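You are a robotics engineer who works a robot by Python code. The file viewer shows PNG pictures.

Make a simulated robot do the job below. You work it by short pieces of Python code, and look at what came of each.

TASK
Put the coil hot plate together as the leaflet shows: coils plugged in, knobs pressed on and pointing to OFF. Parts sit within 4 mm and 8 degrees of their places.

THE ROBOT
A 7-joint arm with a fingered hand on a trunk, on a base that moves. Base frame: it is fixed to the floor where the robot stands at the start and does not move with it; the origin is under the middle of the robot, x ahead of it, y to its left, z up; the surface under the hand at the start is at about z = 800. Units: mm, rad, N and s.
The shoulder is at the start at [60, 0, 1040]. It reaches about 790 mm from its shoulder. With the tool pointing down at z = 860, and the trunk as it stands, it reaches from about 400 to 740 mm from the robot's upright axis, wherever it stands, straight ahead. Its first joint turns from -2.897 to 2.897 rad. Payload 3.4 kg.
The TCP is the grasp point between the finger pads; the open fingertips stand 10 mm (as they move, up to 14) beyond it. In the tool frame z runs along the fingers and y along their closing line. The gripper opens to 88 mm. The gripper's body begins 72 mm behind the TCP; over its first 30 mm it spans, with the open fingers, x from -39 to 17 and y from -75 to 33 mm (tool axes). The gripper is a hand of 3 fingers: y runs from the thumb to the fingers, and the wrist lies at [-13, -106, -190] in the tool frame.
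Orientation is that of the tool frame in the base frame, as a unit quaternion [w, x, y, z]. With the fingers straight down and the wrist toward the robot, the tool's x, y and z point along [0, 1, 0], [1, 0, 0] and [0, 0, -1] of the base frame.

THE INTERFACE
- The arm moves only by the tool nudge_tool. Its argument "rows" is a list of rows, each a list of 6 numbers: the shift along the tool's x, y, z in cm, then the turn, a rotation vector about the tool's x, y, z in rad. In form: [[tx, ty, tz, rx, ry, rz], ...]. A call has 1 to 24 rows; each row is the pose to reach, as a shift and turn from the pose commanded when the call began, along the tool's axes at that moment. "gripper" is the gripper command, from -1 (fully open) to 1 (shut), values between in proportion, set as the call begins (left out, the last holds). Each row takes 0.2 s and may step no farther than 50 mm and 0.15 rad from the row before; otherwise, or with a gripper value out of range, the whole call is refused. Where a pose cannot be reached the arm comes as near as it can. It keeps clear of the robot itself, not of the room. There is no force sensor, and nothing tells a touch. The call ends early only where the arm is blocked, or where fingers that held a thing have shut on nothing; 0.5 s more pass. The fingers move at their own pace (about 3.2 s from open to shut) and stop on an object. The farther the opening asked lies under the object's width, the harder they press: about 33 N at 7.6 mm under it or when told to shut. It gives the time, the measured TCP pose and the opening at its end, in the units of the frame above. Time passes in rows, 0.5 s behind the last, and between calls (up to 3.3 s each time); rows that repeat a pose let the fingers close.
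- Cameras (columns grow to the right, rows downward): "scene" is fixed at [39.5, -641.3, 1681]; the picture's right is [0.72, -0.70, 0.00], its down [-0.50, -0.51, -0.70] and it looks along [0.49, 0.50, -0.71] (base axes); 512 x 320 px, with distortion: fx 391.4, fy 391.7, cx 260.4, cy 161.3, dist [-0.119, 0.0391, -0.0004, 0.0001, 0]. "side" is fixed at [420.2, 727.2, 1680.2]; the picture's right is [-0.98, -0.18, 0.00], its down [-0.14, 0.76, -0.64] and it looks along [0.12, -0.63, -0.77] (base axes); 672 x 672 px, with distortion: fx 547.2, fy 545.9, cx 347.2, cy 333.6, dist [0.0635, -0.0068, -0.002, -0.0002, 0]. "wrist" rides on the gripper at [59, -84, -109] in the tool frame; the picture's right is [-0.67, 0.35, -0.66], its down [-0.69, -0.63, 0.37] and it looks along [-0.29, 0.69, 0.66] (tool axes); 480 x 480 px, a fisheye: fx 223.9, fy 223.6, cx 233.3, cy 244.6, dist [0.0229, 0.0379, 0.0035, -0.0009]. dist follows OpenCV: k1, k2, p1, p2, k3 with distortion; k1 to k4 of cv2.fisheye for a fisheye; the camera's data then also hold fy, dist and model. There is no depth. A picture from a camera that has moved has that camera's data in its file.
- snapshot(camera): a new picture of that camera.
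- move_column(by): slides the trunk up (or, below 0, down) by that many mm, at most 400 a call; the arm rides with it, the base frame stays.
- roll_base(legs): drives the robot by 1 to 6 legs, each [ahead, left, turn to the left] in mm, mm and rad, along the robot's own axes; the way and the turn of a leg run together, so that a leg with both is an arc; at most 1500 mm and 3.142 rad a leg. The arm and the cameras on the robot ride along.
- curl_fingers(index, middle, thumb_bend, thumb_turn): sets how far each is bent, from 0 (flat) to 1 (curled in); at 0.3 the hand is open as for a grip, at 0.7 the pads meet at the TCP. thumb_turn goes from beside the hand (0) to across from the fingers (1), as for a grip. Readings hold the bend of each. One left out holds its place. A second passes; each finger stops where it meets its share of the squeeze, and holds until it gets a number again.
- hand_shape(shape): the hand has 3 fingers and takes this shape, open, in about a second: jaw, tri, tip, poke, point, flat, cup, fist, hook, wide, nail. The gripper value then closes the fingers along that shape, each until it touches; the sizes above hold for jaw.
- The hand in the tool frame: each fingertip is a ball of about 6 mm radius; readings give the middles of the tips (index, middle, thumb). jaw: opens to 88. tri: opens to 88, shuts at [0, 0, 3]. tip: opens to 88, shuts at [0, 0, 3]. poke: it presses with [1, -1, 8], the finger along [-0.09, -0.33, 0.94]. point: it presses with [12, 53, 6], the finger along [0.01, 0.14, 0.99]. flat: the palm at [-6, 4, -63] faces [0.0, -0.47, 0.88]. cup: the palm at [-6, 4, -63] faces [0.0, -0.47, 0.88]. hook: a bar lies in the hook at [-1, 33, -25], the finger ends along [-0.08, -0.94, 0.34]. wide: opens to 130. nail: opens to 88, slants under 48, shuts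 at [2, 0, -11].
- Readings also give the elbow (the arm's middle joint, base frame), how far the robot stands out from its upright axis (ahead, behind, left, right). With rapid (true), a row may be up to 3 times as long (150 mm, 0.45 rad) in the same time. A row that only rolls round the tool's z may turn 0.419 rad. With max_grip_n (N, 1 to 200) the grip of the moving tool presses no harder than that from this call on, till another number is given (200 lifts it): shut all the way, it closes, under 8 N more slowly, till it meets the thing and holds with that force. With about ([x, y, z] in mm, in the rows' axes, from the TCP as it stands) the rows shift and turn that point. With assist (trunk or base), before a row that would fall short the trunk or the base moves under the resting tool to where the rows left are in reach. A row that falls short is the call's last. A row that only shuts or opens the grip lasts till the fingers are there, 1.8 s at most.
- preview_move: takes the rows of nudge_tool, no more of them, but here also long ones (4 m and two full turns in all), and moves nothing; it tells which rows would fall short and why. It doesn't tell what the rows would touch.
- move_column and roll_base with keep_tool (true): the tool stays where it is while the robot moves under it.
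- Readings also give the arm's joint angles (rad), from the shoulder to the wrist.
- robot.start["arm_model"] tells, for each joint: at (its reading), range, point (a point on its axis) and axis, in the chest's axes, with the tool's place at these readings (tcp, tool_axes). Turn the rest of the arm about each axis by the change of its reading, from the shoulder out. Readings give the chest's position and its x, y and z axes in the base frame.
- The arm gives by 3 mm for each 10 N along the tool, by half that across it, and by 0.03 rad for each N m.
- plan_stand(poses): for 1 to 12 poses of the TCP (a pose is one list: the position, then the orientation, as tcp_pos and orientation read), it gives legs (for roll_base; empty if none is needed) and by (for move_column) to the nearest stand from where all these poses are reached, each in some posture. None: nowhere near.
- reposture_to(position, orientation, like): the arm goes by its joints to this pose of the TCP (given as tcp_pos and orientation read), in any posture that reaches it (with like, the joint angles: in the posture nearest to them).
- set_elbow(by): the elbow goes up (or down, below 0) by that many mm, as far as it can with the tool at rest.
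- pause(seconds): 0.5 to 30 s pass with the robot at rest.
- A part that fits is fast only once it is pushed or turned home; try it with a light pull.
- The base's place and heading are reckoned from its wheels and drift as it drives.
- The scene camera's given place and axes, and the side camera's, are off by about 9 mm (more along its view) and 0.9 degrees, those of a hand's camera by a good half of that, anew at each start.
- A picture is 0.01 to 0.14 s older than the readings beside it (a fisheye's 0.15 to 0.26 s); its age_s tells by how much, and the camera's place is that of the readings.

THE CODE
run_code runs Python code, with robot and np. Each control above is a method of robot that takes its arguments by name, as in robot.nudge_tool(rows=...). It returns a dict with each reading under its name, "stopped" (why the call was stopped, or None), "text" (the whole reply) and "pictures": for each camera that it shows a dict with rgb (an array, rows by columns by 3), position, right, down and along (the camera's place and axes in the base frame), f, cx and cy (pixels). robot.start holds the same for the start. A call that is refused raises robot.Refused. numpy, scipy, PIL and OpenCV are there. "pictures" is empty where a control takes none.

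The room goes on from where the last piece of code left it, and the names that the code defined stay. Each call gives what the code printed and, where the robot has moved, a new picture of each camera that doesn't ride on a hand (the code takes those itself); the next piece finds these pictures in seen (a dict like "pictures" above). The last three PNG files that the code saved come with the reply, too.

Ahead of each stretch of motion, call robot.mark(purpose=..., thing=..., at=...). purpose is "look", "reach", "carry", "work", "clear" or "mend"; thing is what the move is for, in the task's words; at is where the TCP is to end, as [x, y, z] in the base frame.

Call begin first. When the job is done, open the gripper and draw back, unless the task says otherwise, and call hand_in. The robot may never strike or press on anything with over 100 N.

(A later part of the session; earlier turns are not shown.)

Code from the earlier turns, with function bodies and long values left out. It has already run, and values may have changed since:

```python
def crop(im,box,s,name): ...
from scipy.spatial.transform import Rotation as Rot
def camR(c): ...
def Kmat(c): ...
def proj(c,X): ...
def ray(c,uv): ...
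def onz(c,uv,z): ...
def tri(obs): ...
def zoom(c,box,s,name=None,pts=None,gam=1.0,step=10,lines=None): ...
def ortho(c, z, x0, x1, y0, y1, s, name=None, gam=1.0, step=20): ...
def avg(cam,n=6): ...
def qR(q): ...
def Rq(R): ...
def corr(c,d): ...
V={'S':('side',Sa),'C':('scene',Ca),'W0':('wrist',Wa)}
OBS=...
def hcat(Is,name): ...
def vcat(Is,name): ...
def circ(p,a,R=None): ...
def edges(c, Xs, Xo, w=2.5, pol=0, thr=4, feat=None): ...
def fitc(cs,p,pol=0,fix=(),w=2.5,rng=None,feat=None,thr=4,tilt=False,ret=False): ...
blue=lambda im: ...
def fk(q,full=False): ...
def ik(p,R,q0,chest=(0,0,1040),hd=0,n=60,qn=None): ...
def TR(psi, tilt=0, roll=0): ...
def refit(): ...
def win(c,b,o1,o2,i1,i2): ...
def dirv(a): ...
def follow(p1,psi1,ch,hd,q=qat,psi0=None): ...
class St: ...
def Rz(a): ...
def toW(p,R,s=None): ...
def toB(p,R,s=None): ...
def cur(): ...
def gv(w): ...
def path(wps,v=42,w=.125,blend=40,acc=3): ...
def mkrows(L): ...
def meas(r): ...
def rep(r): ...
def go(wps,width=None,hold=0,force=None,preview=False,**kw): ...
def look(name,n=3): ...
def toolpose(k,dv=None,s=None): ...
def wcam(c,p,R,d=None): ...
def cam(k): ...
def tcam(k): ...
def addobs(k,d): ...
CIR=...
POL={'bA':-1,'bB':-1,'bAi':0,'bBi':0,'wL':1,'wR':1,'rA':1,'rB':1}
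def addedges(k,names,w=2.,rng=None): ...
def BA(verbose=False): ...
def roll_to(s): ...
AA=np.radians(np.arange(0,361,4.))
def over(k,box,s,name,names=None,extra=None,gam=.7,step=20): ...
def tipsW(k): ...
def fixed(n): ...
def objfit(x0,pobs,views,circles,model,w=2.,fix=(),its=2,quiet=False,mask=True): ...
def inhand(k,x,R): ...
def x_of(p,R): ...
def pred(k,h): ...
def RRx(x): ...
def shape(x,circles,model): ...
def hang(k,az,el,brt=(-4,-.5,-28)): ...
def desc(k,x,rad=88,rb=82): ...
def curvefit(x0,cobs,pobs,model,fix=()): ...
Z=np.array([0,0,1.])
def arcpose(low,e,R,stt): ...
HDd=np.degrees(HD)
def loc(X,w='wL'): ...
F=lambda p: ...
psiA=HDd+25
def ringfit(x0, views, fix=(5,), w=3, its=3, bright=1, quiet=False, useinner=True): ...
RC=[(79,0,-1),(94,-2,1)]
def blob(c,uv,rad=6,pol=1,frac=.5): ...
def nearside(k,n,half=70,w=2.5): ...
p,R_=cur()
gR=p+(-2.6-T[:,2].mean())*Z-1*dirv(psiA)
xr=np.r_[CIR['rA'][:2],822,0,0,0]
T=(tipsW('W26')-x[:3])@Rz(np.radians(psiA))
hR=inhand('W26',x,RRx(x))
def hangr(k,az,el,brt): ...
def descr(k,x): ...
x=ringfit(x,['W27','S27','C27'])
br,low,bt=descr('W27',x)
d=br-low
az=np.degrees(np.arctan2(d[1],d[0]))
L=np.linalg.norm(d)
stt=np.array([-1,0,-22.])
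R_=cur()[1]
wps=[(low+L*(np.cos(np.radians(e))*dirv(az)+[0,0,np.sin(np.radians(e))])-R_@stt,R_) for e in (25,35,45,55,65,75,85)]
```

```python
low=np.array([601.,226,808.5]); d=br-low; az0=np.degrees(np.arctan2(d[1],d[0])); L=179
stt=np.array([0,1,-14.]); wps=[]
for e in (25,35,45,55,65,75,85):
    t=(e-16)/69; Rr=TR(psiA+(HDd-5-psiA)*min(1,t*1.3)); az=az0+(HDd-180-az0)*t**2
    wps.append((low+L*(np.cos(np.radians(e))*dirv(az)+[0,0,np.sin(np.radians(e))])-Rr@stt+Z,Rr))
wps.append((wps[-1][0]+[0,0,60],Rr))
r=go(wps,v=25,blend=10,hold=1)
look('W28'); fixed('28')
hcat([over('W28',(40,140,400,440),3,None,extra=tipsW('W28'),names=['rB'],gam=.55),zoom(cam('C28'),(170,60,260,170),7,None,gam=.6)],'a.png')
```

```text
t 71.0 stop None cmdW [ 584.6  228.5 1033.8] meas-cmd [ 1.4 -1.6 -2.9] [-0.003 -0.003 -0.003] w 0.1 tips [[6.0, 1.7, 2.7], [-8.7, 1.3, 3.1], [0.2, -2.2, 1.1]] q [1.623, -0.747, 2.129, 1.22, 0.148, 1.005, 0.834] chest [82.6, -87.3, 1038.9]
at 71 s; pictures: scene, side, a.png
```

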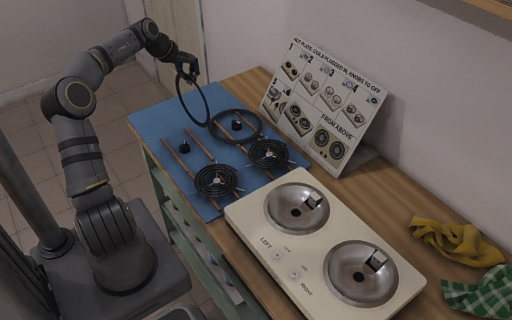

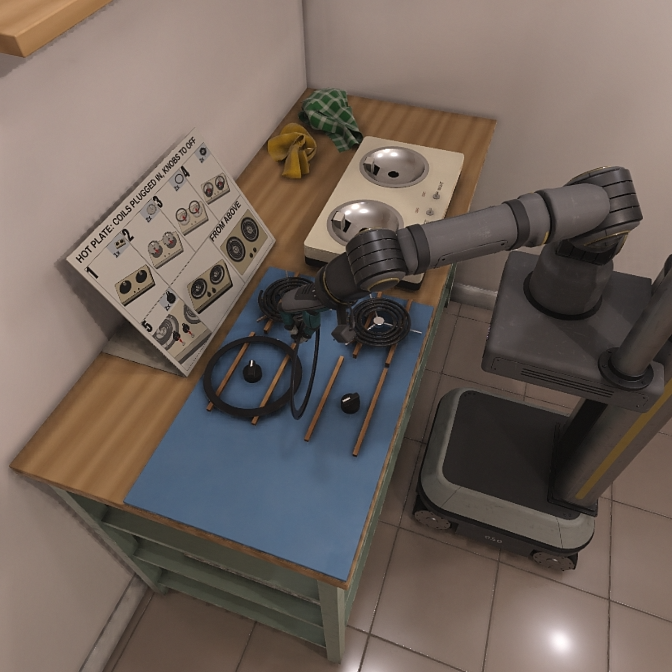

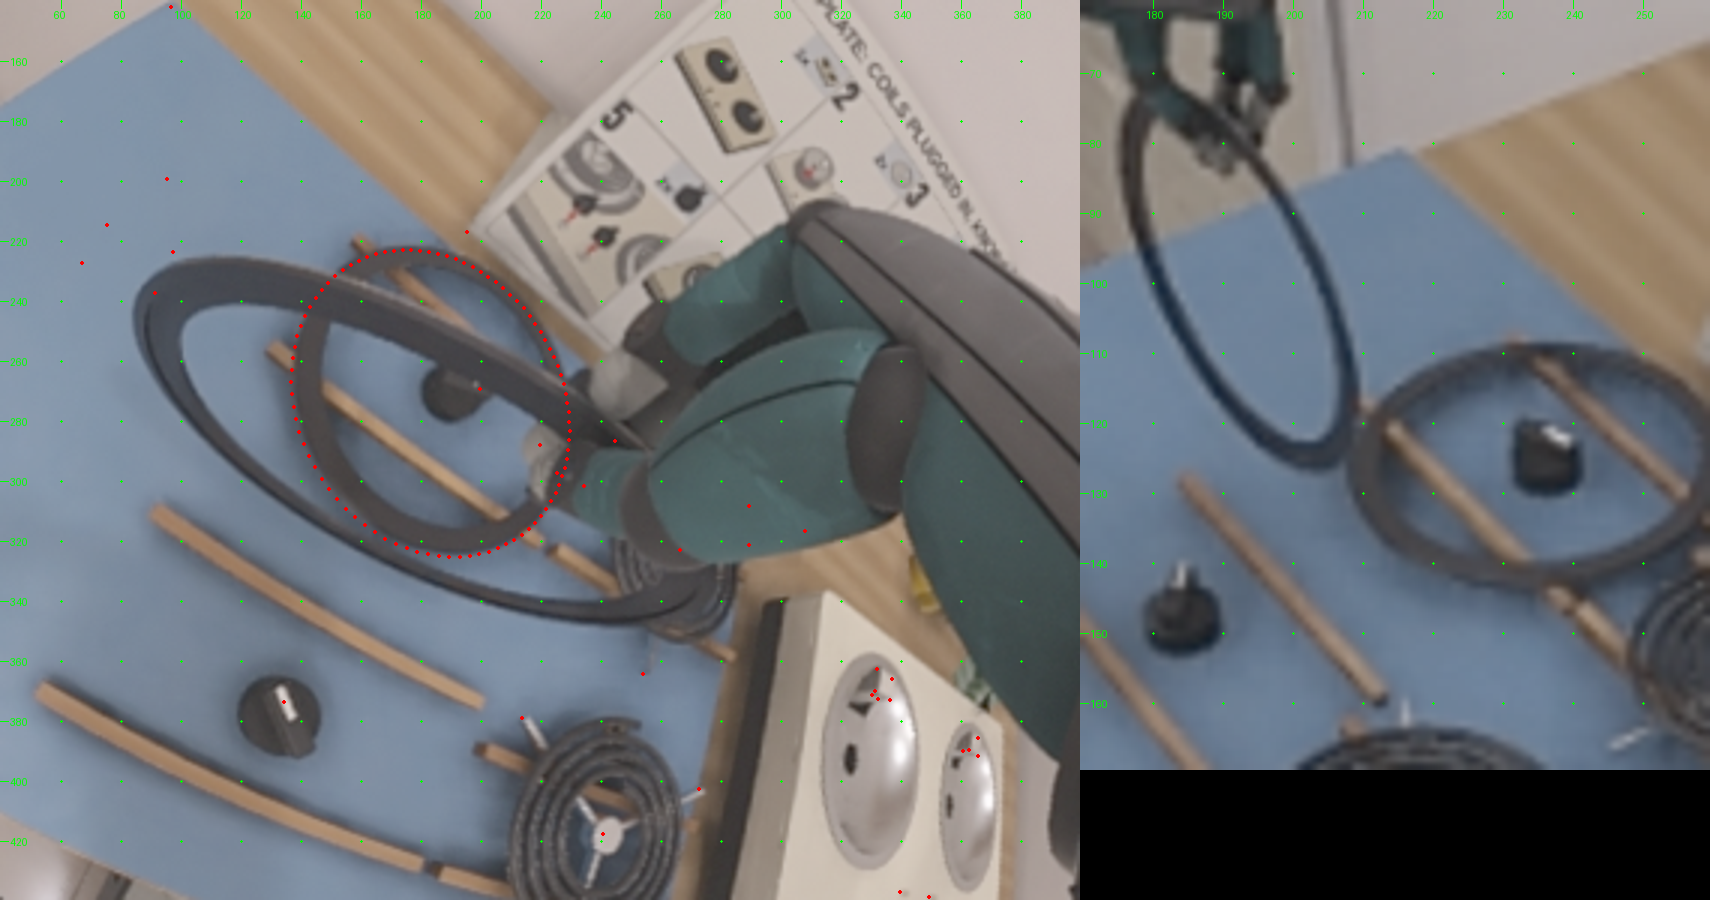

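```python
x=curvefit(hangr('W28',HDd+180,85,(0,0,-18)),[('W28',(94,-3),[(84,245),(120,300),(180,335),(245,348),(110,225),(170,238),(220,264)]),('W28',(79,-2),[(99.5,250),(120,240.5),(180,258)]),('C28',(94,-2),[(175,84),(183,112),(204,126.5),(209.7,112),(200,85)])],[],{},fix=(5,))
x=ringfit(x,['W28','C28']); br,low,bt=descr('W28',x); hR=inhand('W28',x,RRx(x))
FLG={'wL':CIR['wL'][:3]+[0,1.0,0],'wR':CIR['wR'][:3]+[-1.1,-.1,0]}
def rarc(w,phi,rl,e,R,stt,L=181.5): return (FLG[w]+rl*dirv(phi)+L*(-np.cos(np.radians(e))*dirv(phi)+np.sin(np.radians(e))*Z)-R@stt+1.3*Z,R)
phi=HDd-25; Rr=TR(phi-5,8)
pe=rarc('wR',phi,95.5,85,Rr,bt)[0]+15*Z
p,R_=cur(); print(pe)
wps=[(p+(pe-p)*.3+[-15,0,25],TR(HDd-12,3)),(p+(pe-p)*.85+[0,0,12],Rr),(pe,Rr)]
go(wps+[rarc('wR',phi,95.5,e,Rr,bt) for e in (85,70,50,30,12)],preview=True,v=36,acc=4,blend=5)
```

```text
curvefit [592.  232.9 958.6] [ 10.9  88.4 171.7] [-0.2 -0.3 -0.1  0.5  0.3  0.4 -0.1 -0.   0.4 -1.1  2.5  4.5  0.5  2.4  2.4]
ring [595.4 233.  954. ] [10.29 87.12] med 0.3 289 bias [-0.04 -0.  ]
band in tool [ 1.1  5.2 -6.4] band [ 589.9  228.4 1040.2] low [594.7 233.1 859.9] tilt 87.7 uphill az 173.3
[ 588.71297924 -515.65160099 1061.07211361]
31 every row is in reach
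fingertips at the last pose, as now bent (base frame): [[461.0, -429.0, 899.0], [451.0, -440.0, 898.0], [454.0, -431.0, 900.0]]
at 71 s; pictures: scene, side
```

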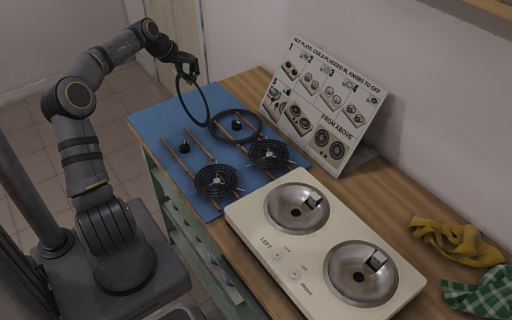

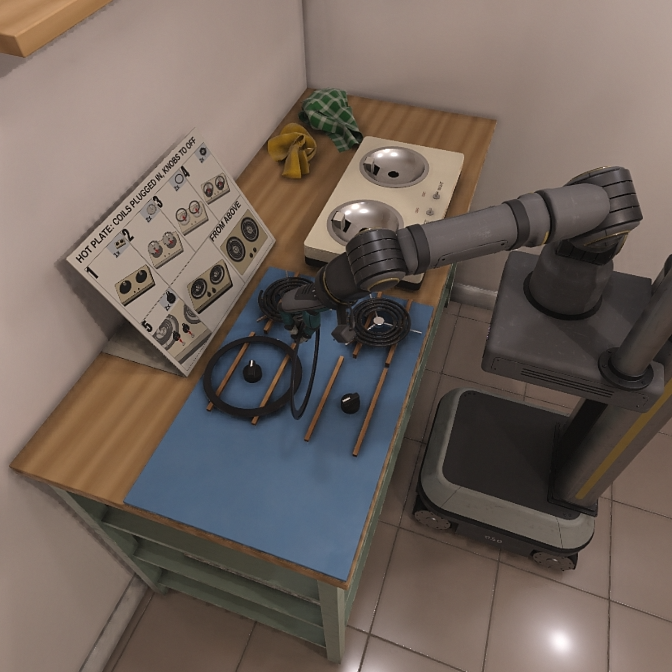

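```python
wps[0]=(wps[0][0]+8*Z,wps[0][1]); wps[1]=(wps[1][0]+5*Z,wps[1][1])
r=go(wps,v=36,acc=5,hold=1)
look('W29'); fixed('29')
x=hangr('W29',phi+180,88,bt)
hcat([over('W29',(0,140,400,480),2.6,None,extra=np.vstack([shape(x,RC,{}),circ([*FLG['wR']+2.2*Z,88],AA)]),names=[],gam=.55),zoom(cam('C29'),(320,190,440,320),6,None,gam=.6,pts=proj(cam('C'),shape(x,RC,{})))],'a.png')
```

```text
t 77.8 stop None cmdW [ 588.7 -515.7 1061.1] meas-cmd [ 0.9 -0.1 -1.1] [-0.002 -0.005 -0.   ] w 0.1 tips [[6.0, 1.7, 2.7], [-8.7, 1.3, 3.1], [-0.3, -1.6, 0.9]] q [1.075, 0.696, 0.74, 1.093, -0.548, 0.717, 0.138] chest [82.5, -90.4, 1040.6]
at 78 s; pictures: scene, side, a.png
```

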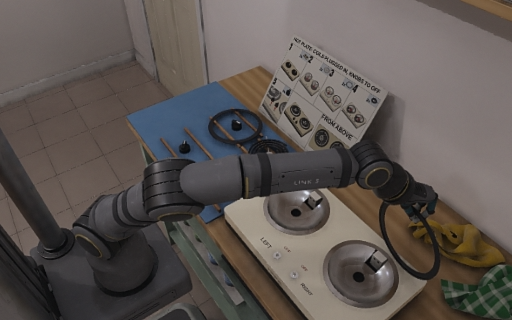

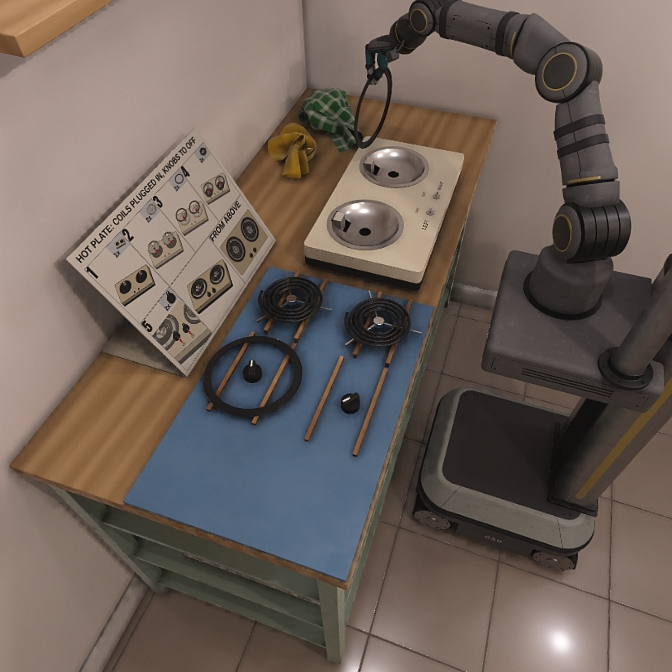

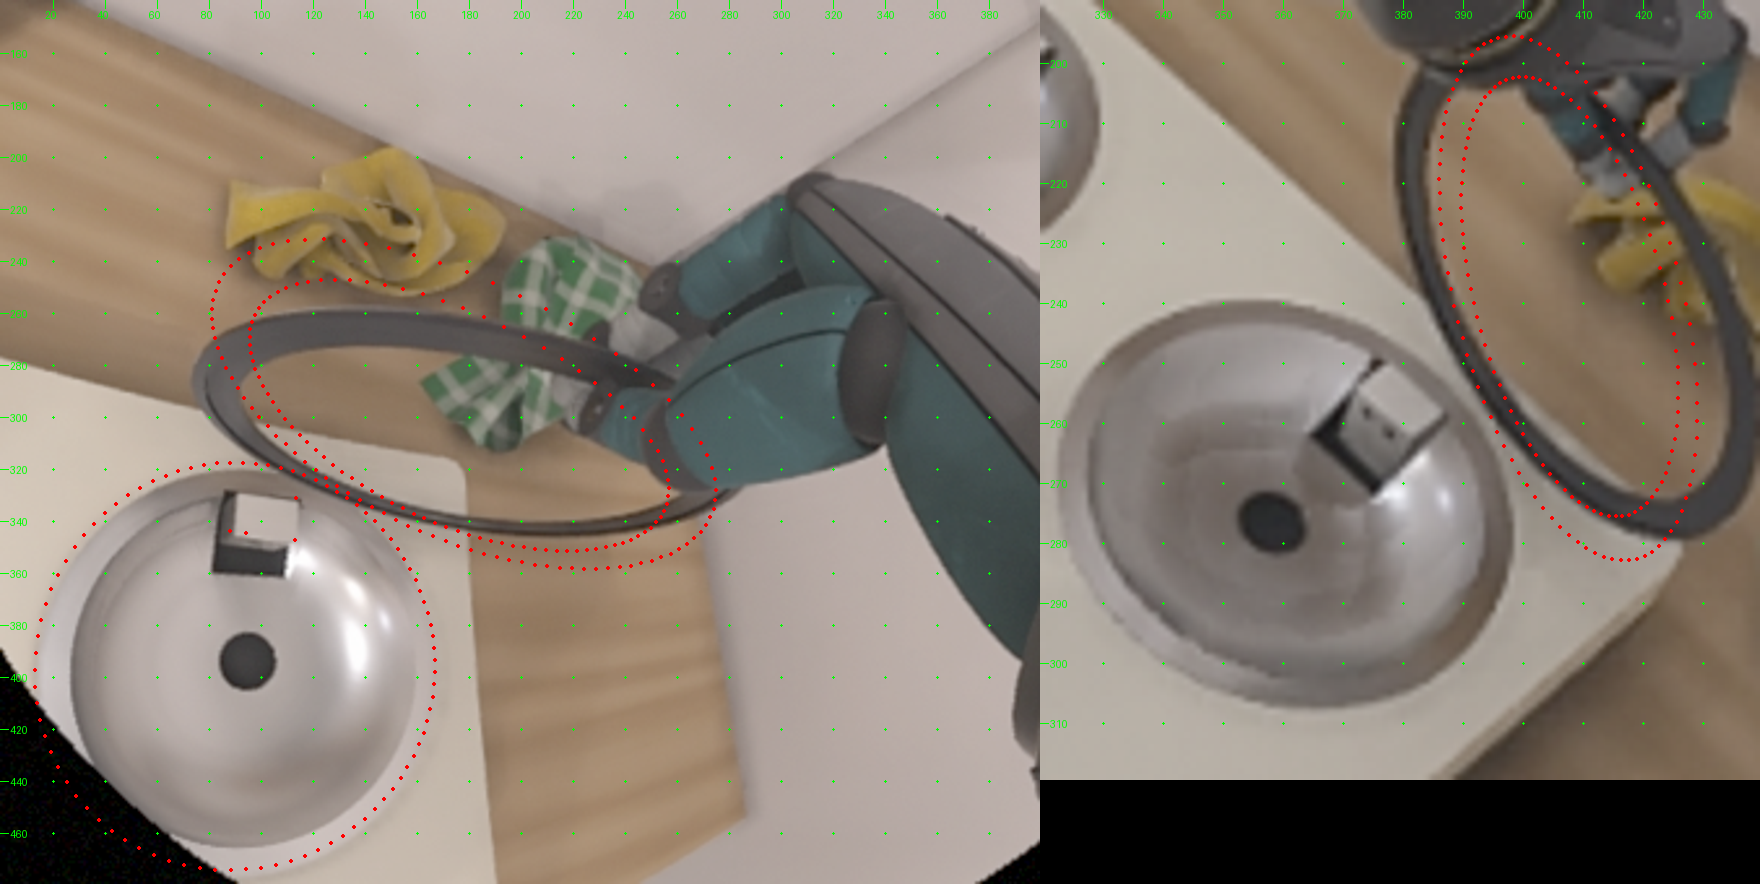

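```python
old=V['W29'][1]['rgb'].astype(float); c=look('W29'); fixed('29'); print(np.abs(c['rgb']-old).mean())
for w in 'LR':
    CIR['f'+w]=np.r_[FLG['w'+w]+2.3*Z,76.3]; POL['f'+w]=0
    CIR['h'+w]=np.r_[FLG['w'+w]-22.2*Z,14]; POL['h'+w]=1
    for k in('S24','C24'): addedges(k,['f'+w])
addedges('W12',['fL','hL']); addedges('W20',['fL']); addedges('W29',['fR','hR'],w=3); addedges('C24',['hL','hR'])
BA(); addedges('W29',['fR','hR']); BA()
x=curvefit(hangr('W29',phi+195,88,bt),[('W29',(94,-3),[(73,286),(110,322),(200,345.5),(260,338),(100,263),(150,258.5),(220,270)]),('W29',(79,-2),[(91.5,289),(140,272.5),(200,278)]),('C29',(94,-2),[(378.3,215),(390,260),(425,279.5),(438,256),(430,225)])],[],{},fix=(5,))
x=ringfit(x,['W29','C29','S29']); br,low,bt=descr('W29',x); hR=inhand('W29',x,RRx(x))
hcat([over('W29',(0,140,400,480),2.6,None,extra=np.vstack([shape(x,RC,{})]),names=['fR','hR'],gam=.55),zoom(cam('C29'),(320,190,440,320),6,None,gam=.6,pts=proj(cam('C'),shape(x,RC,{})))],'a.png')
```

```text
2.1885561342592594
side [-2.6555  1.334  -1.7178 -0.0073  0.0008 -0.0018]
scene [ 0.8958 -3.1939  6.3631  0.0097  0.0003 -0.0028]
wrist [ 1.5614 -4.585   4.9135  0.0014 -0.0044  0.0029]
W16 [-0.5582 -0.3867 -1.6736 -0.0009  0.0012 -0.0018] res []
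W19 [-0.8091  0.6204 -0.6449  0.001  -0.0023 -0.0028] res [0.5, 0.7, 0.1]
W20 [-0.6895 -0.1061 -0.8323  0.0001 -0.0001 -0.0009] res [0.4, 0.1, 0.3, 0.3, 0.2, 0.2, 0.1, 0.1, 0.1, 0.1, 0.0]
W24 [-1.0474  0.0476 -1.8802 -0.0014 -0.0007 -0.0014] res [0.0, 0.0, 0.1]
W25 [ 0.5987 -0.7702  0.2677 -0.0026 -0.0032 -0.001 ] res [0.3, 0.1]
W29 [ 0.9786  0.3667 -0.4248 -0.0003 -0.0037 -0.0006] res []
{0: [0.0, 0.0, 0.0], 1: [100.5832, 56.5774, -0.1438], 2: [164.9015, 500.5619, -0.1531], 102: [163.1044, 493.1088, -0.1516], 101: [100.461, 56.0384, -0.144], 3: [80.1746, -84.9387, -0.1464]}
{'bA': [552.8, 395.4, 835.1, 88.0], 'bB': [733.5, 369.8, 835.1, 87.9], 'bAi': [552.8, 395.7, 835.3, 76.2], 'bBi': [733.3, 369.9, 835.4, 76.3], 'wL': [560.6, -242.8, 870.9, 80.0], 'wR': [526.8, -474.1, 870.9, 80.0], 'rA': [518.7, 198.4, 818.3, 93.9], 'rB': [708.2, 170.7, 818.3, 93.9], 'bC': [679.1, 360.3, 835.5, 88.0], 'rAi': [519.0, 198.6, 822.1, 78.7], 'rBi': [708.4, 171.2, 822.2, 78.8], 'fL': [560.6, -241.2, 873.5, 76.0], 'hL': [560.4, -241.4, 849.3, 13.5], 'fR': [525.6, -474.0, 872.9, 76.2], 'hR': [525.7, -474.1, 848.4, 13.5]}
side [-2.6928  1.2786 -1.6872 -0.0074  0.0008 -0.0017]
scene [ 0.8573 -3.1431  6.4003  0.0098  0.0003 -0.0028]
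wrist [ 1.5727 -4.6014  4.9281  0.0013 -0.0045  0.003 ]
W16 [-0.5581 -0.3827 -1.6763 -0.0009  0.0012 -0.0018] res []
W19 [-0.8104  0.6206 -0.6478  0.001  -0.0023 -0.0028] res [0.5, 0.7, 0.1]
W20 [-0.7707 -0.1185 -0.8449  0.     -0.     -0.0009] res [0.4, 0.1, 0.3, 0.2, 0.2, 0.2, 0.1, 0.1, 0.1, 0.1, 0.0]
W24 [-1.0563  0.0495 -1.8827 -0.0013 -0.0008 -0.0014] res [0.0, 0.1, 0.1]
W25 [ 0.5908 -0.7726  0.2676 -0.0026 -0.0032 -0.001 ] res [0.3, 0.0]
W29 [ 1.0784  0.3807 -0.3768 -0.0001 -0.0034 -0.0006] res []
{0: [0.0, 0.0, 0.0], 1: [100.5698, 56.5849, -0.1438], 2: [164.8987, 500.543, -0.1531], 102: [163.092, 493.0919, -0.1516], 101: [100.4701, 56.0245, -0.1439], 3: [80.2061, -84.9987, -0.1463]}
{'bA': [552.8, 395.4, 835.1, 88.0], 'bB': [733.5, 369.8, 835.1, 87.9], 'bAi': [552.8, 395.7, 835.3, 76.2], 'bBi': [733.3, 369.9, 835.4, 76.3], 'wL': [560.5, -242.7, 870.9, 80.0], 'wR': [526.8, -474.0, 870.9, 80.0], 'rA': [518.7, 198.4, 818.3, 93.9], 'rB': [708.2, 170.7, 818.3, 93.9], 'bC': [679.1, 360.2, 835.5, 88.0], 'rAi': [519.0, 198.6, 822.1, 78.7], 'rBi': [708.4, 171.2, 822.2, 78.8], 'fL': [560.5, -241.1, 873.4, 76.0], 'hL': [560.3, -241.4, 849.3, 13.5], 'fR': [525.5, -473.9, 872.8, 76.1], 'hR': [525.8, -474.1, 848.2, 13.6]}
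curvefit [ 592.8 -523.8  989.6] [ 27.7  84.7 161.7] [-0.1 -1.5  0.3 -0.3 -0.5  0.5  0.1 -0.1 -0.6  0.2  0.4  4.1 -0.6 -2.8  0.1]
ring [ 592.5 -523.6  990.5] [27.91 83.11] med 0.23 558 bias [-0.31 -0.07 -0.05]
band in tool [ -0.5   1.8 -15.8] band [ 590.  -515.3 1076.6] low [ 591.8 -523.7  896.4] tilt 87.7 uphill az 161.4
at 78 s; pictures: a.png
```

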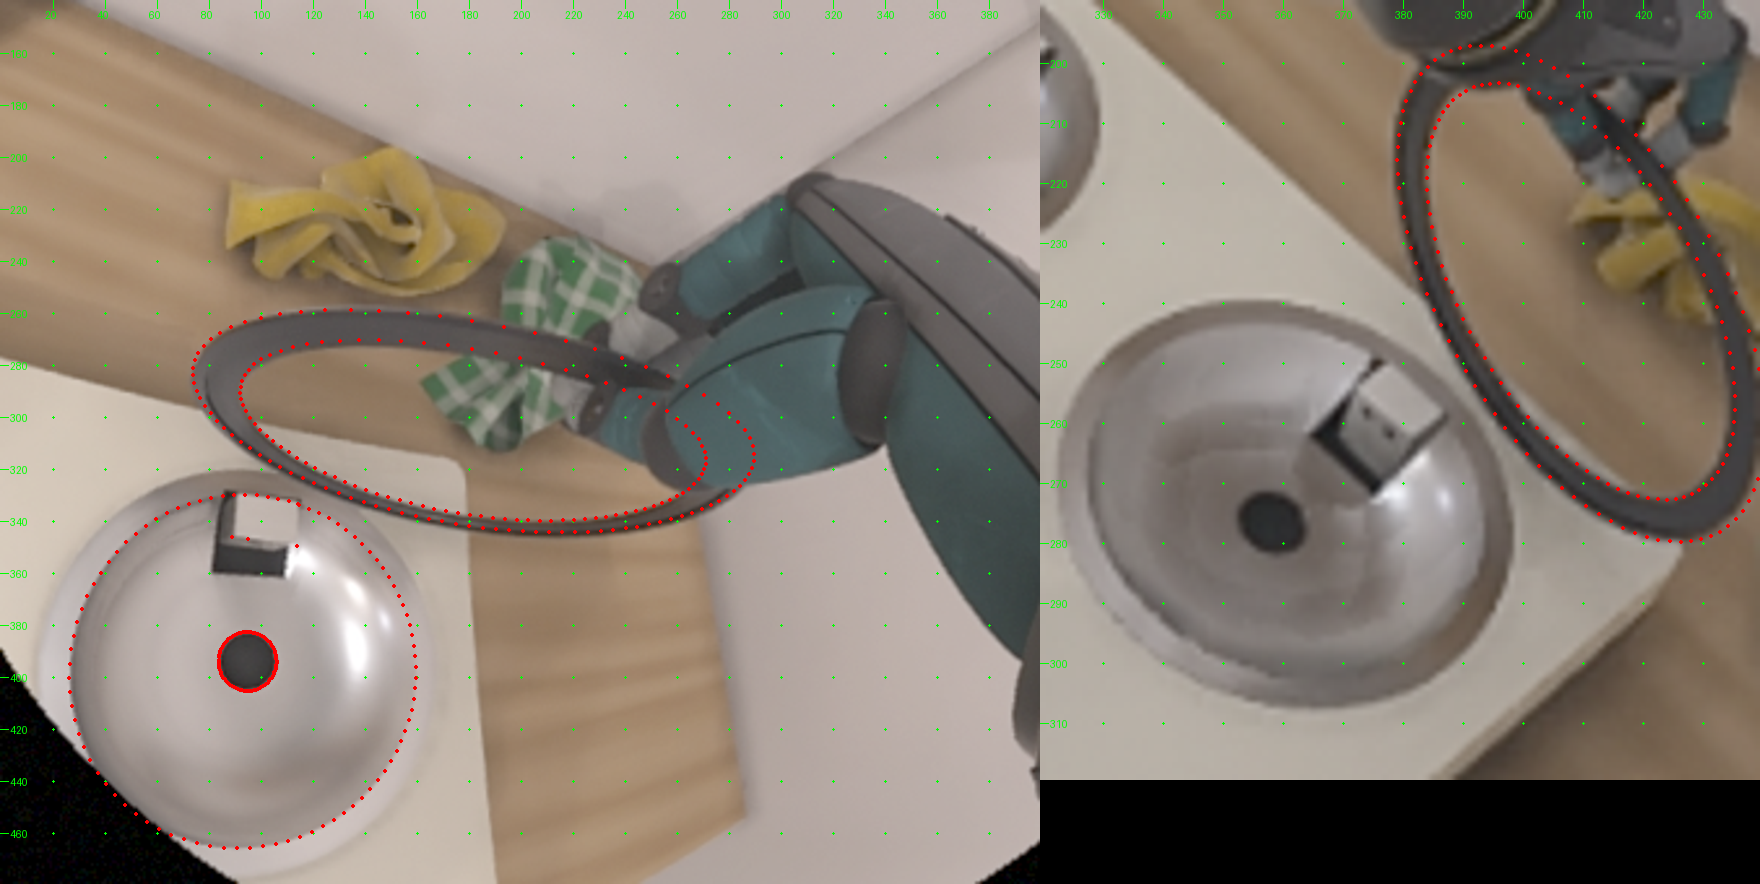

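```python
FLG={'wL':np.r_[CIR['fL'][:2],CIR['wL'][2]],'wR':np.r_[CIR['fR'][:2],CIR['wR'][2]]}
def topband(k,x):
    R=RRx(x); B=x[:3]+circ([0,0,-1.5,86.5],np.radians(np.arange(0,360,.5)))@R.T; p,Rt=toolpose(k); return (B[B[:,2].argmax()]-p)@Rt
def rarc(w,phi,rl,e,R,stt,dz=1.):
    u=-np.cos(np.radians(e))*dirv(phi)+np.sin(np.radians(e))*Z; n=np.sin(np.radians(e))*dirv(phi)+np.cos(np.radians(e))*Z
    return (FLG[w]+rl*dirv(phi)+180.5*u+3*n-R@stt+dz*Z,R)
stt=topband('W29',x); print(stt)
phi=-22; Rr=TR(phi-19.6,8)
wps=[(rarc('wR',phi,95.5,88,Rr,stt)[0]+10*Z,Rr),rarc('wR',phi,95.5,88,Rr,stt,-1.5)]+[rarc('wR',phi,95.5,e,TR(phi-19.6,8*(e-30)/58),stt,-.5) for e in range(82,29,-4)]
r=go(wps,v=17,blend=2,acc=3,hold=1)
look('W30'); fixed('30')
x=hangr('W30',phi+180,30,stt)
hcat([over('W30',(0,140,400,480),2.6,None,extra=np.vstack([shape(x,RC,{})]),names=['fR','hR'],gam=.55),zoom(cam('C30'),(310,190,430,320),6,None,gam=.6,pts=proj(cam('C'),shape(x,RC,{})))],'a.png')
```

```text
[ -6.873363     4.09866881 -15.7426351 ]
t 81.6 stop None cmdW [ 472.  -443.9  947.5] meas-cmd [-0.4  1.9 -0.7] [-0.002 -0.001 -0.002] w 0.1 tips [[6.0, 1.7, 2.7], [-8.7, 1.3, 3.1], [-1.1, -0.4, 0.7]] q [1.401, 0.356, 0.777, 1.901, -0.433, 0.36, 0.199] chest [82.3, -90.2, 1040.5]
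at 82 s; pictures: scene, side, a.png
```

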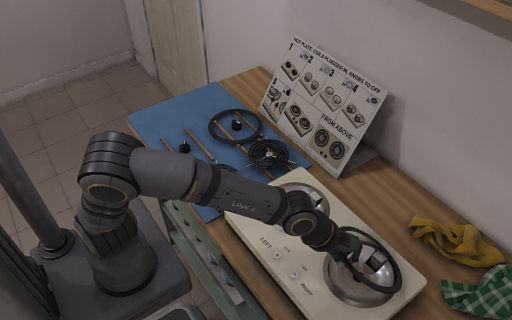

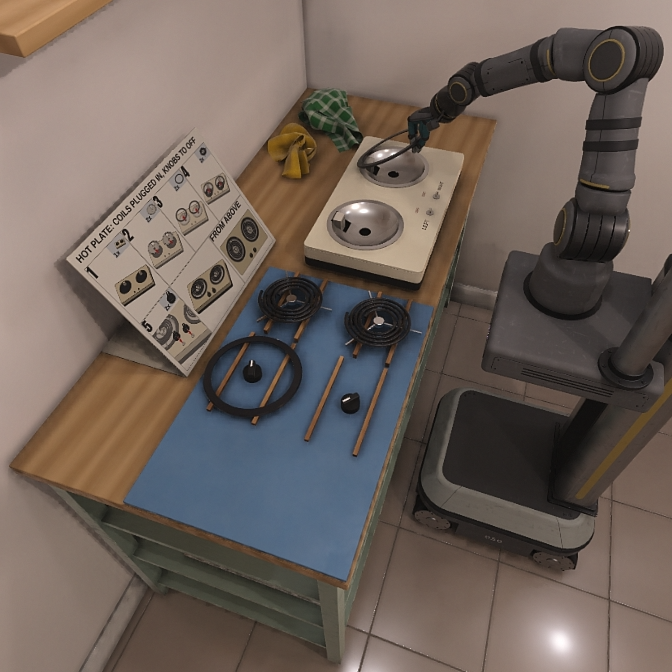

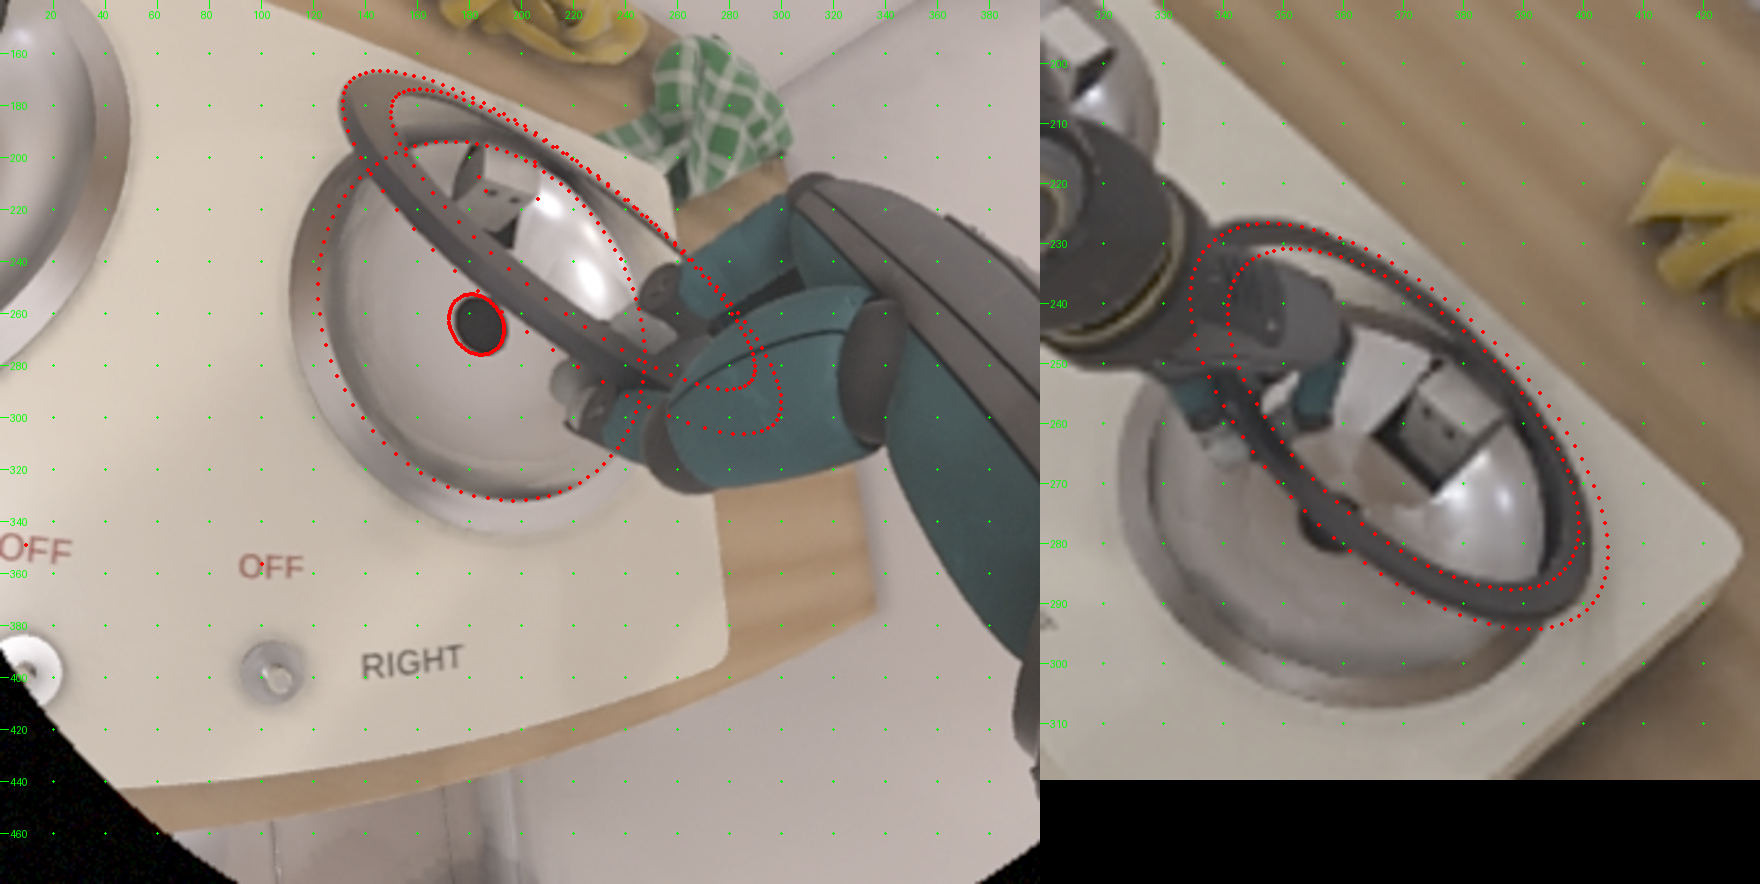

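```python
c=cam('W30')
hcat([zoom(c,(170,188,215,238),12,None,step=5),zoom(c,(85,345,125,415),10,None,step=5,gam=1.3),zoom(c,(0,340,35,415),9,None,step=5,gam=1.3)],'a.png')
addobs('W30',{'offR':(103.7,357.3)}); addedges('W30',['hR','fR','fL'],w=4); BA(); addedges('W30',['hR','fR','fL']); BA()
x=curvefit(x,[('W30',(94,-3),[(129.3,181),(146,166.5),(180,246),(220,279),(200,188),(250,225)]),('C30',(94,-2),[(346,225.5),(380,243),(401.5,280),(388,293.3),(350,274)]),('C30',(79,-1),[(385,287),(365,278),(352,230)])],[],{},fix=(5,))
x=ringfit(x,['W30','C30','S30'],w=2); br,low,bt=descr('W30',x)
def landing(x,w):
    n=RRx(x)[:,2]; u=-np.r_[n[:2],0]/np.hypot(*n[:2]); C=x[:3]+circ([0,0,-4.5,94],np.radians(np.arange(0,360,.25)))@RRx(x).T; low=C[C[:,2].argmin()]
    print('would land at',((low+94*u-FLG[w])@Rz(np.radians(phi))).round(1))
landing(x,'wR'); print(topband('W30',x))
hcat([over('W30',(100,140,330,360),4,None,extra=np.vstack([shape(x,RC,{})]),names=['fR','hR'],gam=.55),zoom(cam('C30'),(310,190,430,320),6,None,gam=.6,pts=proj(cam('C'),shape(x,RC,{})))],'b.png')
```

```text
side [-2.6523  1.2992 -1.7058 -0.0073  0.0008 -0.0016]
scene [ 0.8462 -2.7338  6.4427  0.01    0.0003 -0.0027]
wrist [ 1.6132 -4.6645  4.8853  0.0008 -0.0047  0.003 ]
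W19 [-0.7895  0.6154 -0.6452  0.001  -0.0024 -0.0029] res [0.5, 0.7, 0.1]
W20 [-1.0601 -0.7121 -0.8545 -0.0003 -0.     -0.0011] res [0.4, 0.1, 0.3, 0.2, 0.2, 0.2, 0.1, 0.1, 0.1, 0.1, 0.0]
W24 [-1.0846 -0.1657 -1.9073 -0.0012 -0.0008 -0.0018] res [0.0, 0.1, 0.1]
W25 [ 0.5584 -0.9776  0.2414 -0.0025 -0.0032 -0.0013] res [0.2, 0.1]
W29 [ 1.0203  0.1799 -0.1165 -0.0005 -0.003  -0.0005] res []
W30 [ 0.0181  1.7763 -0.3259  0.0013  0.0004 -0.0008] res [0.1]
{0: [0.0, 0.0, 0.0], 1: [100.5373, 56.512, -0.1439], 2: [164.8386, 500.4089, -0.1529], 102: [163.0043, 492.9916, -0.1515], 101: [100.5336, 56.0088, -0.1439], 3: [80.3418, -84.8667, -0.1459]}
{'bA': [552.7, 395.4, 835.1, 88.0], 'bB': [733.5, 369.7, 835.1, 87.9], 'bAi': [552.8, 395.6, 835.3, 76.2], 'bBi': [733.3, 369.9, 835.4, 76.3], 'wL': [560.4, -242.8, 870.9, 80.0], 'wR': [526.6, -474.1, 870.9, 80.0], 'rA': [518.6, 198.3, 818.3, 93.9], 'rB': [708.1, 170.6, 818.3, 93.9], 'bC': [679.1, 360.2, 835.5, 88.0], 'rAi': [518.9, 198.5, 822.0, 78.7], 'rBi': [708.4, 171.1, 822.2, 78.8], 'fL': [560.4, -241.4, 873.3, 76.1], 'hL': [560.3, -241.6, 849.2, 13.5], 'fR': [525.5, -473.8, 872.9, 76.2], 'hR': [525.7, -474.1, 847.9, 13.6]}
side [-2.6159  1.2072 -1.7814 -0.0074  0.0008 -0.0016]
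scene [ 0.8997 -2.7027  6.4211  0.0101  0.0003 -0.0028]
wrist [ 1.6011 -4.6465  4.879   0.0009 -0.0046  0.0029]
W19 [-0.783   0.6193 -0.6398  0.001  -0.0024 -0.0029] res [0.5, 0.7, 0.1]
W20 [-1.1057 -0.7703 -0.8311 -0.0001 -0.     -0.0014] res [0.4, 0.1, 0.3, 0.2, 0.2, 0.2, 0.1, 0.1, 0.1, 0.1, 0.0]
W24 [-1.0368 -0.1648 -1.8982 -0.0011 -0.0009 -0.0019] res [0.0, 0.1, 0.0]
W25 [ 0.594  -0.9817  0.2639 -0.0025 -0.0032 -0.0013] res [0.2, 0.1]
W29 [ 0.9724  0.1915 -0.1428 -0.0004 -0.003  -0.0005] res []
W30 [ 0.016   1.8029 -0.3958  0.0003  0.0008 -0.0002] res [0.2]
{0: [0.0, 0.0, 0.0], 1: [100.5687, 56.5096, -0.1438], 2: [164.8739, 500.4608, -0.153], 102: [163.0522, 493.0626, -0.1516], 101: [100.5073, 56.0628, -0.1439], 3: [80.3564, -85.0146, -0.1455]}
{'bA': [552.8, 395.4, 835.1, 88.0], 'bB': [733.6, 369.8, 835.1, 87.9], 'bAi': [552.8, 395.7, 835.3, 76.2], 'bBi': [733.3, 369.9, 835.4, 76.3], 'wL': [560.5, -242.8, 870.9, 80.0], 'wR': [526.7, -474.2, 870.9, 80.0], 'rA': [518.7, 198.3, 818.3, 93.9], 'rB': [708.2, 170.6, 818.3, 93.9], 'bC': [679.1, 360.2, 835.5, 88.0], 'rAi': [518.9, 198.5, 822.0, 78.7], 'rBi': [708.4, 171.2, 822.2, 78.8], 'fL': [560.5, -241.4, 873.3, 76.1], 'hL': [560.3, -241.6, 849.2, 13.5], 'fR': [525.6, -473.8, 872.8, 76.2], 'hR': [525.8, -474.1, 847.8, 13.6]}
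curvefit [ 536.4 -475.4  927.8] [ 12.1  28.9 158. ] [-1.7 -0.1  0.9 -0.  -0.4 -0.3  0.8  0.2  0.1 -0.4 -2.2 -0.5  0.1  0.4]
ring [ 538.6 -476.4  924.4] [12.17 30.26] med 0.19 462 bias [-0.1  -0.04 -0.11]
band in tool [ -1.1   1.  -22.6] band [ 472.7 -443.3  969.7] low [ 609.8 -505.2  870. ] tilt 32.6 uphill az 158.1
would land at [-4.2  2.4 -0.9]
[ -6.86927125   2.81365799 -22.67585607]
at 82 s; pictures: a.png, b.png
```

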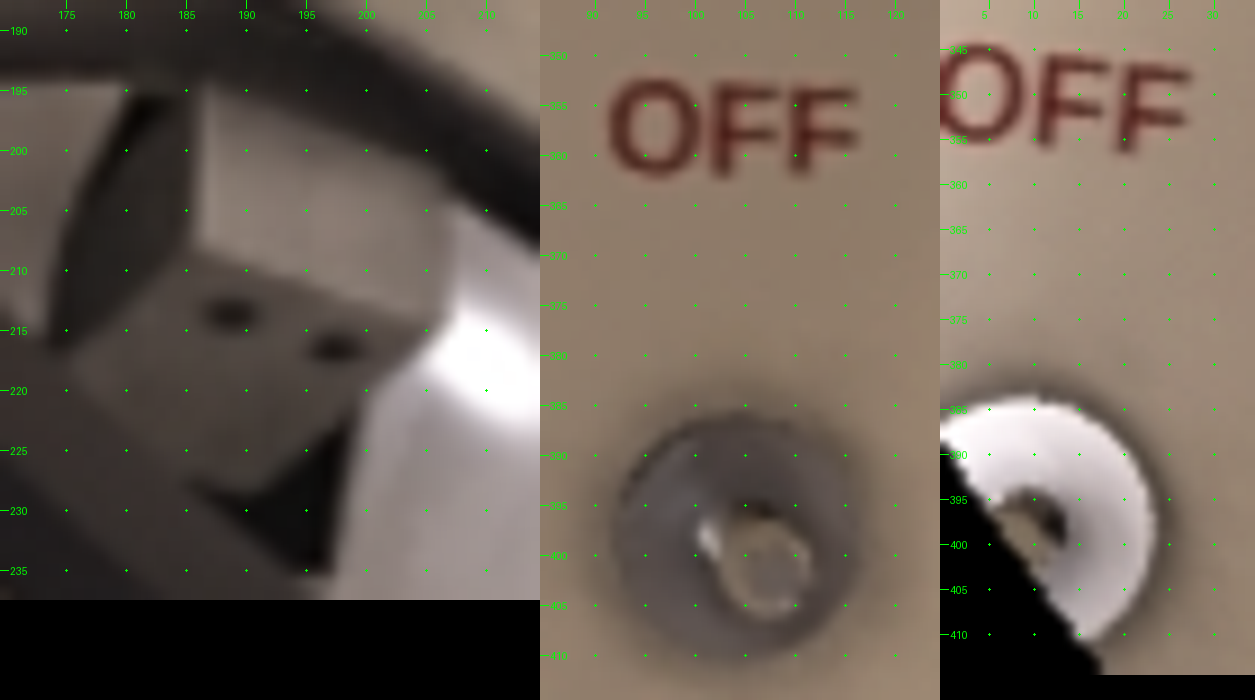

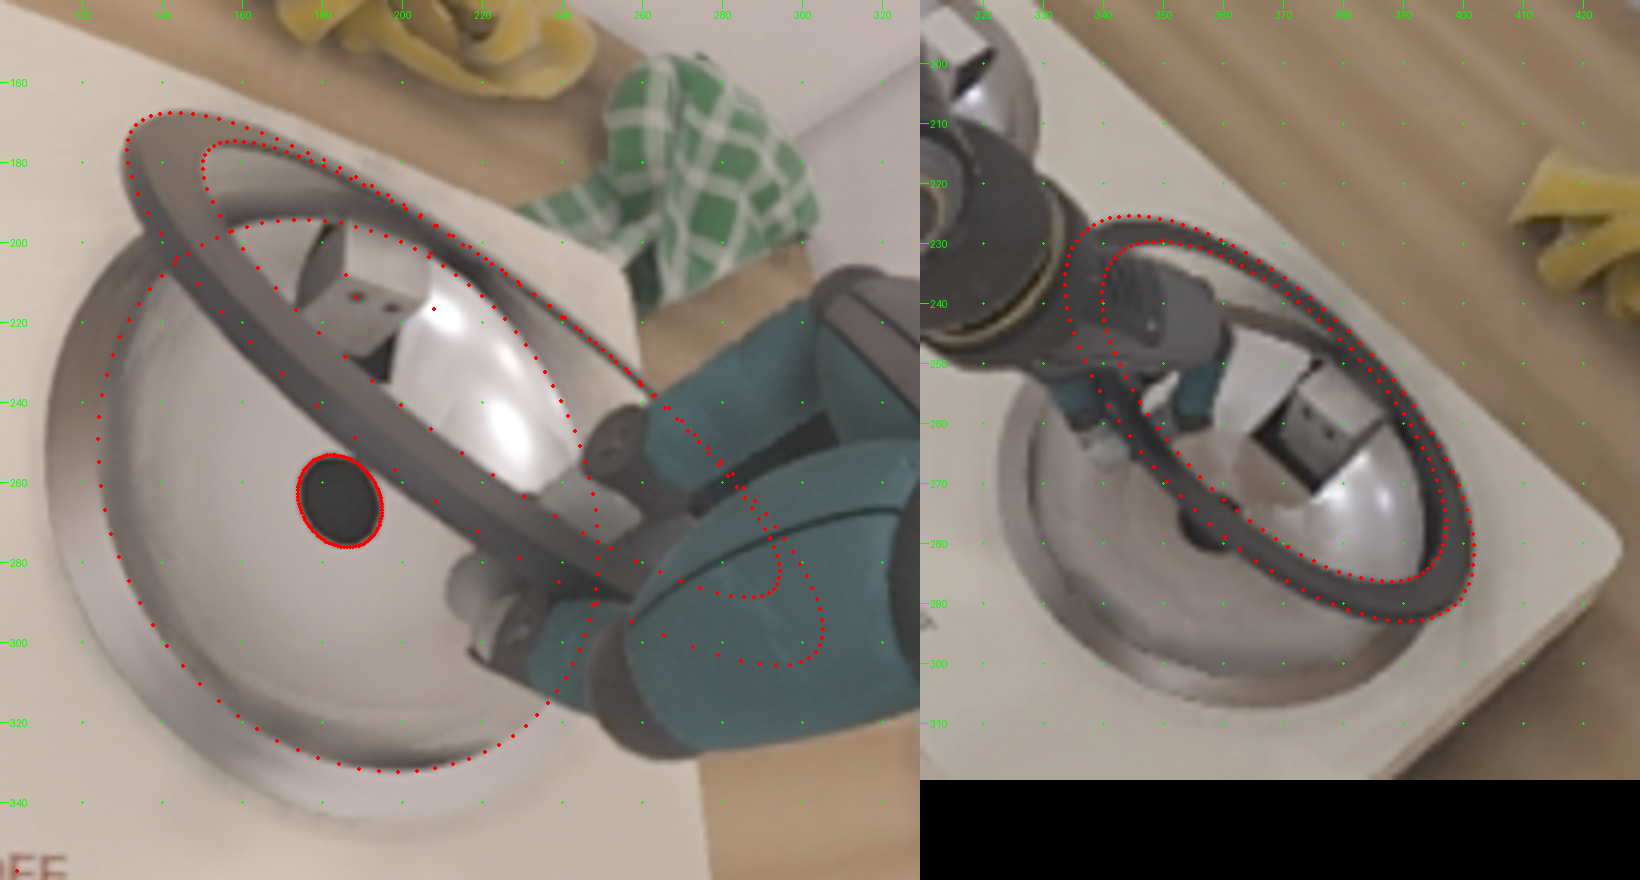

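```python
addobs('W30',{'hR1':(188.6,213.7),'hR2':(197.2,216.5),'sR1':(185.8,208.2)}); OBS['sR2'].pop('W0')
stt=np.array([-5.5,2.3,-21.]); Rr=TR(phi-19.6)
wps=[rarc('wR',phi,rl,e,Rr,stt,.5) for rl,e in [(92.5,27),(94,22),(95,16),(95,10)]]
r=go(wps,v=14,blend=2,acc=2,hold=1)
look('W31'); fixed('31'); print(loc(tipsW('W31'),'wR'))
addedges('W31',['hR','fL'],w=4); BA()
x=ringfit(hangr('W31',phi+180,10,stt),['W31','C31','S31'],w=3,useinner=False); br,low,bt=descr('W31',x); landing(x,'wR')
hcat([over('W31',(100,140,330,360),4,None,extra=np.vstack([shape(x,RC,{})]),names=['fR','hR'],gam=.55),zoom(cam('C31'),(310,210,420,320),7,None,gam=.6,pts=proj(cam('C'),shape(x,RC,{})))],'b.png')
```

```text
t 83.5 stop None cmdW [ 451.2 -437.5  884.7] meas-cmd [ 1.1  1.9 -2. ] [-0.001 -0.003 -0.002] w 0.1 tips [[4.9, 2.1, 3.3], [-8.7, 1.3, 3.1], [-1.1, -0.4, 0.7]] q [1.267, 0.403, 0.567, 2.032, -0.543, 0.145, 0.288] chest [82.2, -90.2, 1040.5]
[[-75.5  28.4  10.5]
 [-83.7  17.5  10.7]
 [-80.9  24.8  13.1]]
side [-2.6715  1.3601 -1.835  -0.0072  0.0008 -0.0017]
scene [ 1.1404 -2.5363  6.4607  0.0102  0.0002 -0.0029]
wrist [ 1.5851 -4.6     4.8303  0.0011 -0.0046  0.0029]
W20 [-0.7979 -1.1203 -0.8252 -0.0003 -0.0003 -0.0011] res [0.4, 0.1, 0.3, 0.3, 0.2, 0.2, 0.1, 0.1, 0.0, 0.1, 0.0]
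W24 [-1.0253 -0.3885 -1.8849 -0.0014 -0.0007 -0.0019] res [0.0, 0.0, 0.0]
W25 [ 0.595  -1.1761  0.2608 -0.0025 -0.0032 -0.0014] res [0.3, 0.1]
W29 [ 1.285  -0.0489 -0.1038 -0.001  -0.0033 -0.0003] res []
W30 [ 0.4213  1.3971 -0.3297 -0.      0.0005  0.0002] res [0.0, 0.1, 0.0, 0.0]
W31 [-0.2791  1.7242 -0.9365  0.001  -0.0011 -0.0013] res []
{0: [0.0, 0.0, 0.0], 1: [100.5663, 56.4331, -0.1438], 2: [164.8305, 500.4427, -0.153], 102: [163.0163, 493.0363, -0.1516], 101: [100.4946, 56.0906, -0.144], 3: [80.256, -84.444, -0.1462]}
{'bA': [552.7, 395.4, 835.1, 88.0], 'bB': [733.6, 369.7, 835.0, 87.9], 'bAi': [552.8, 395.6, 835.3, 76.2], 'bBi': [733.3, 369.9, 835.4, 76.3], 'wL': [560.5, -242.9, 870.9, 80.0], 'wR': [526.7, -474.3, 870.9, 80.0], 'rA': [518.7, 198.3, 818.3, 93.9], 'rB': [708.2, 170.6, 818.3, 93.9], 'bC': [679.1, 360.2, 835.5, 88.0], 'rAi': [519.0, 198.5, 822.0, 78.7], 'rBi': [708.4, 171.1, 822.2, 78.8], 'fL': [560.5, -241.6, 873.3, 76.1], 'hL': [560.4, -241.7, 849.2, 13.5], 'fR': [525.5, -474.0, 873.0, 76.2], 'hR': [525.8, -474.2, 848.1, 13.6]}
ring [ 528.5 -474.8  893.2] [ 4.73 10.56] med 0.14 281 bias [ 0.1  -0.06 -0.05]
band in tool [ -0.7   2.3 -25.3] band [ 452.1 -437.5  909.1] low [ 611.8 -511.9  869.9] tilt 11.6 uphill az 155.9
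would land at [ 0.2  0.6 -1. ]
at 83 s; pictures: scene, side, b.png
```

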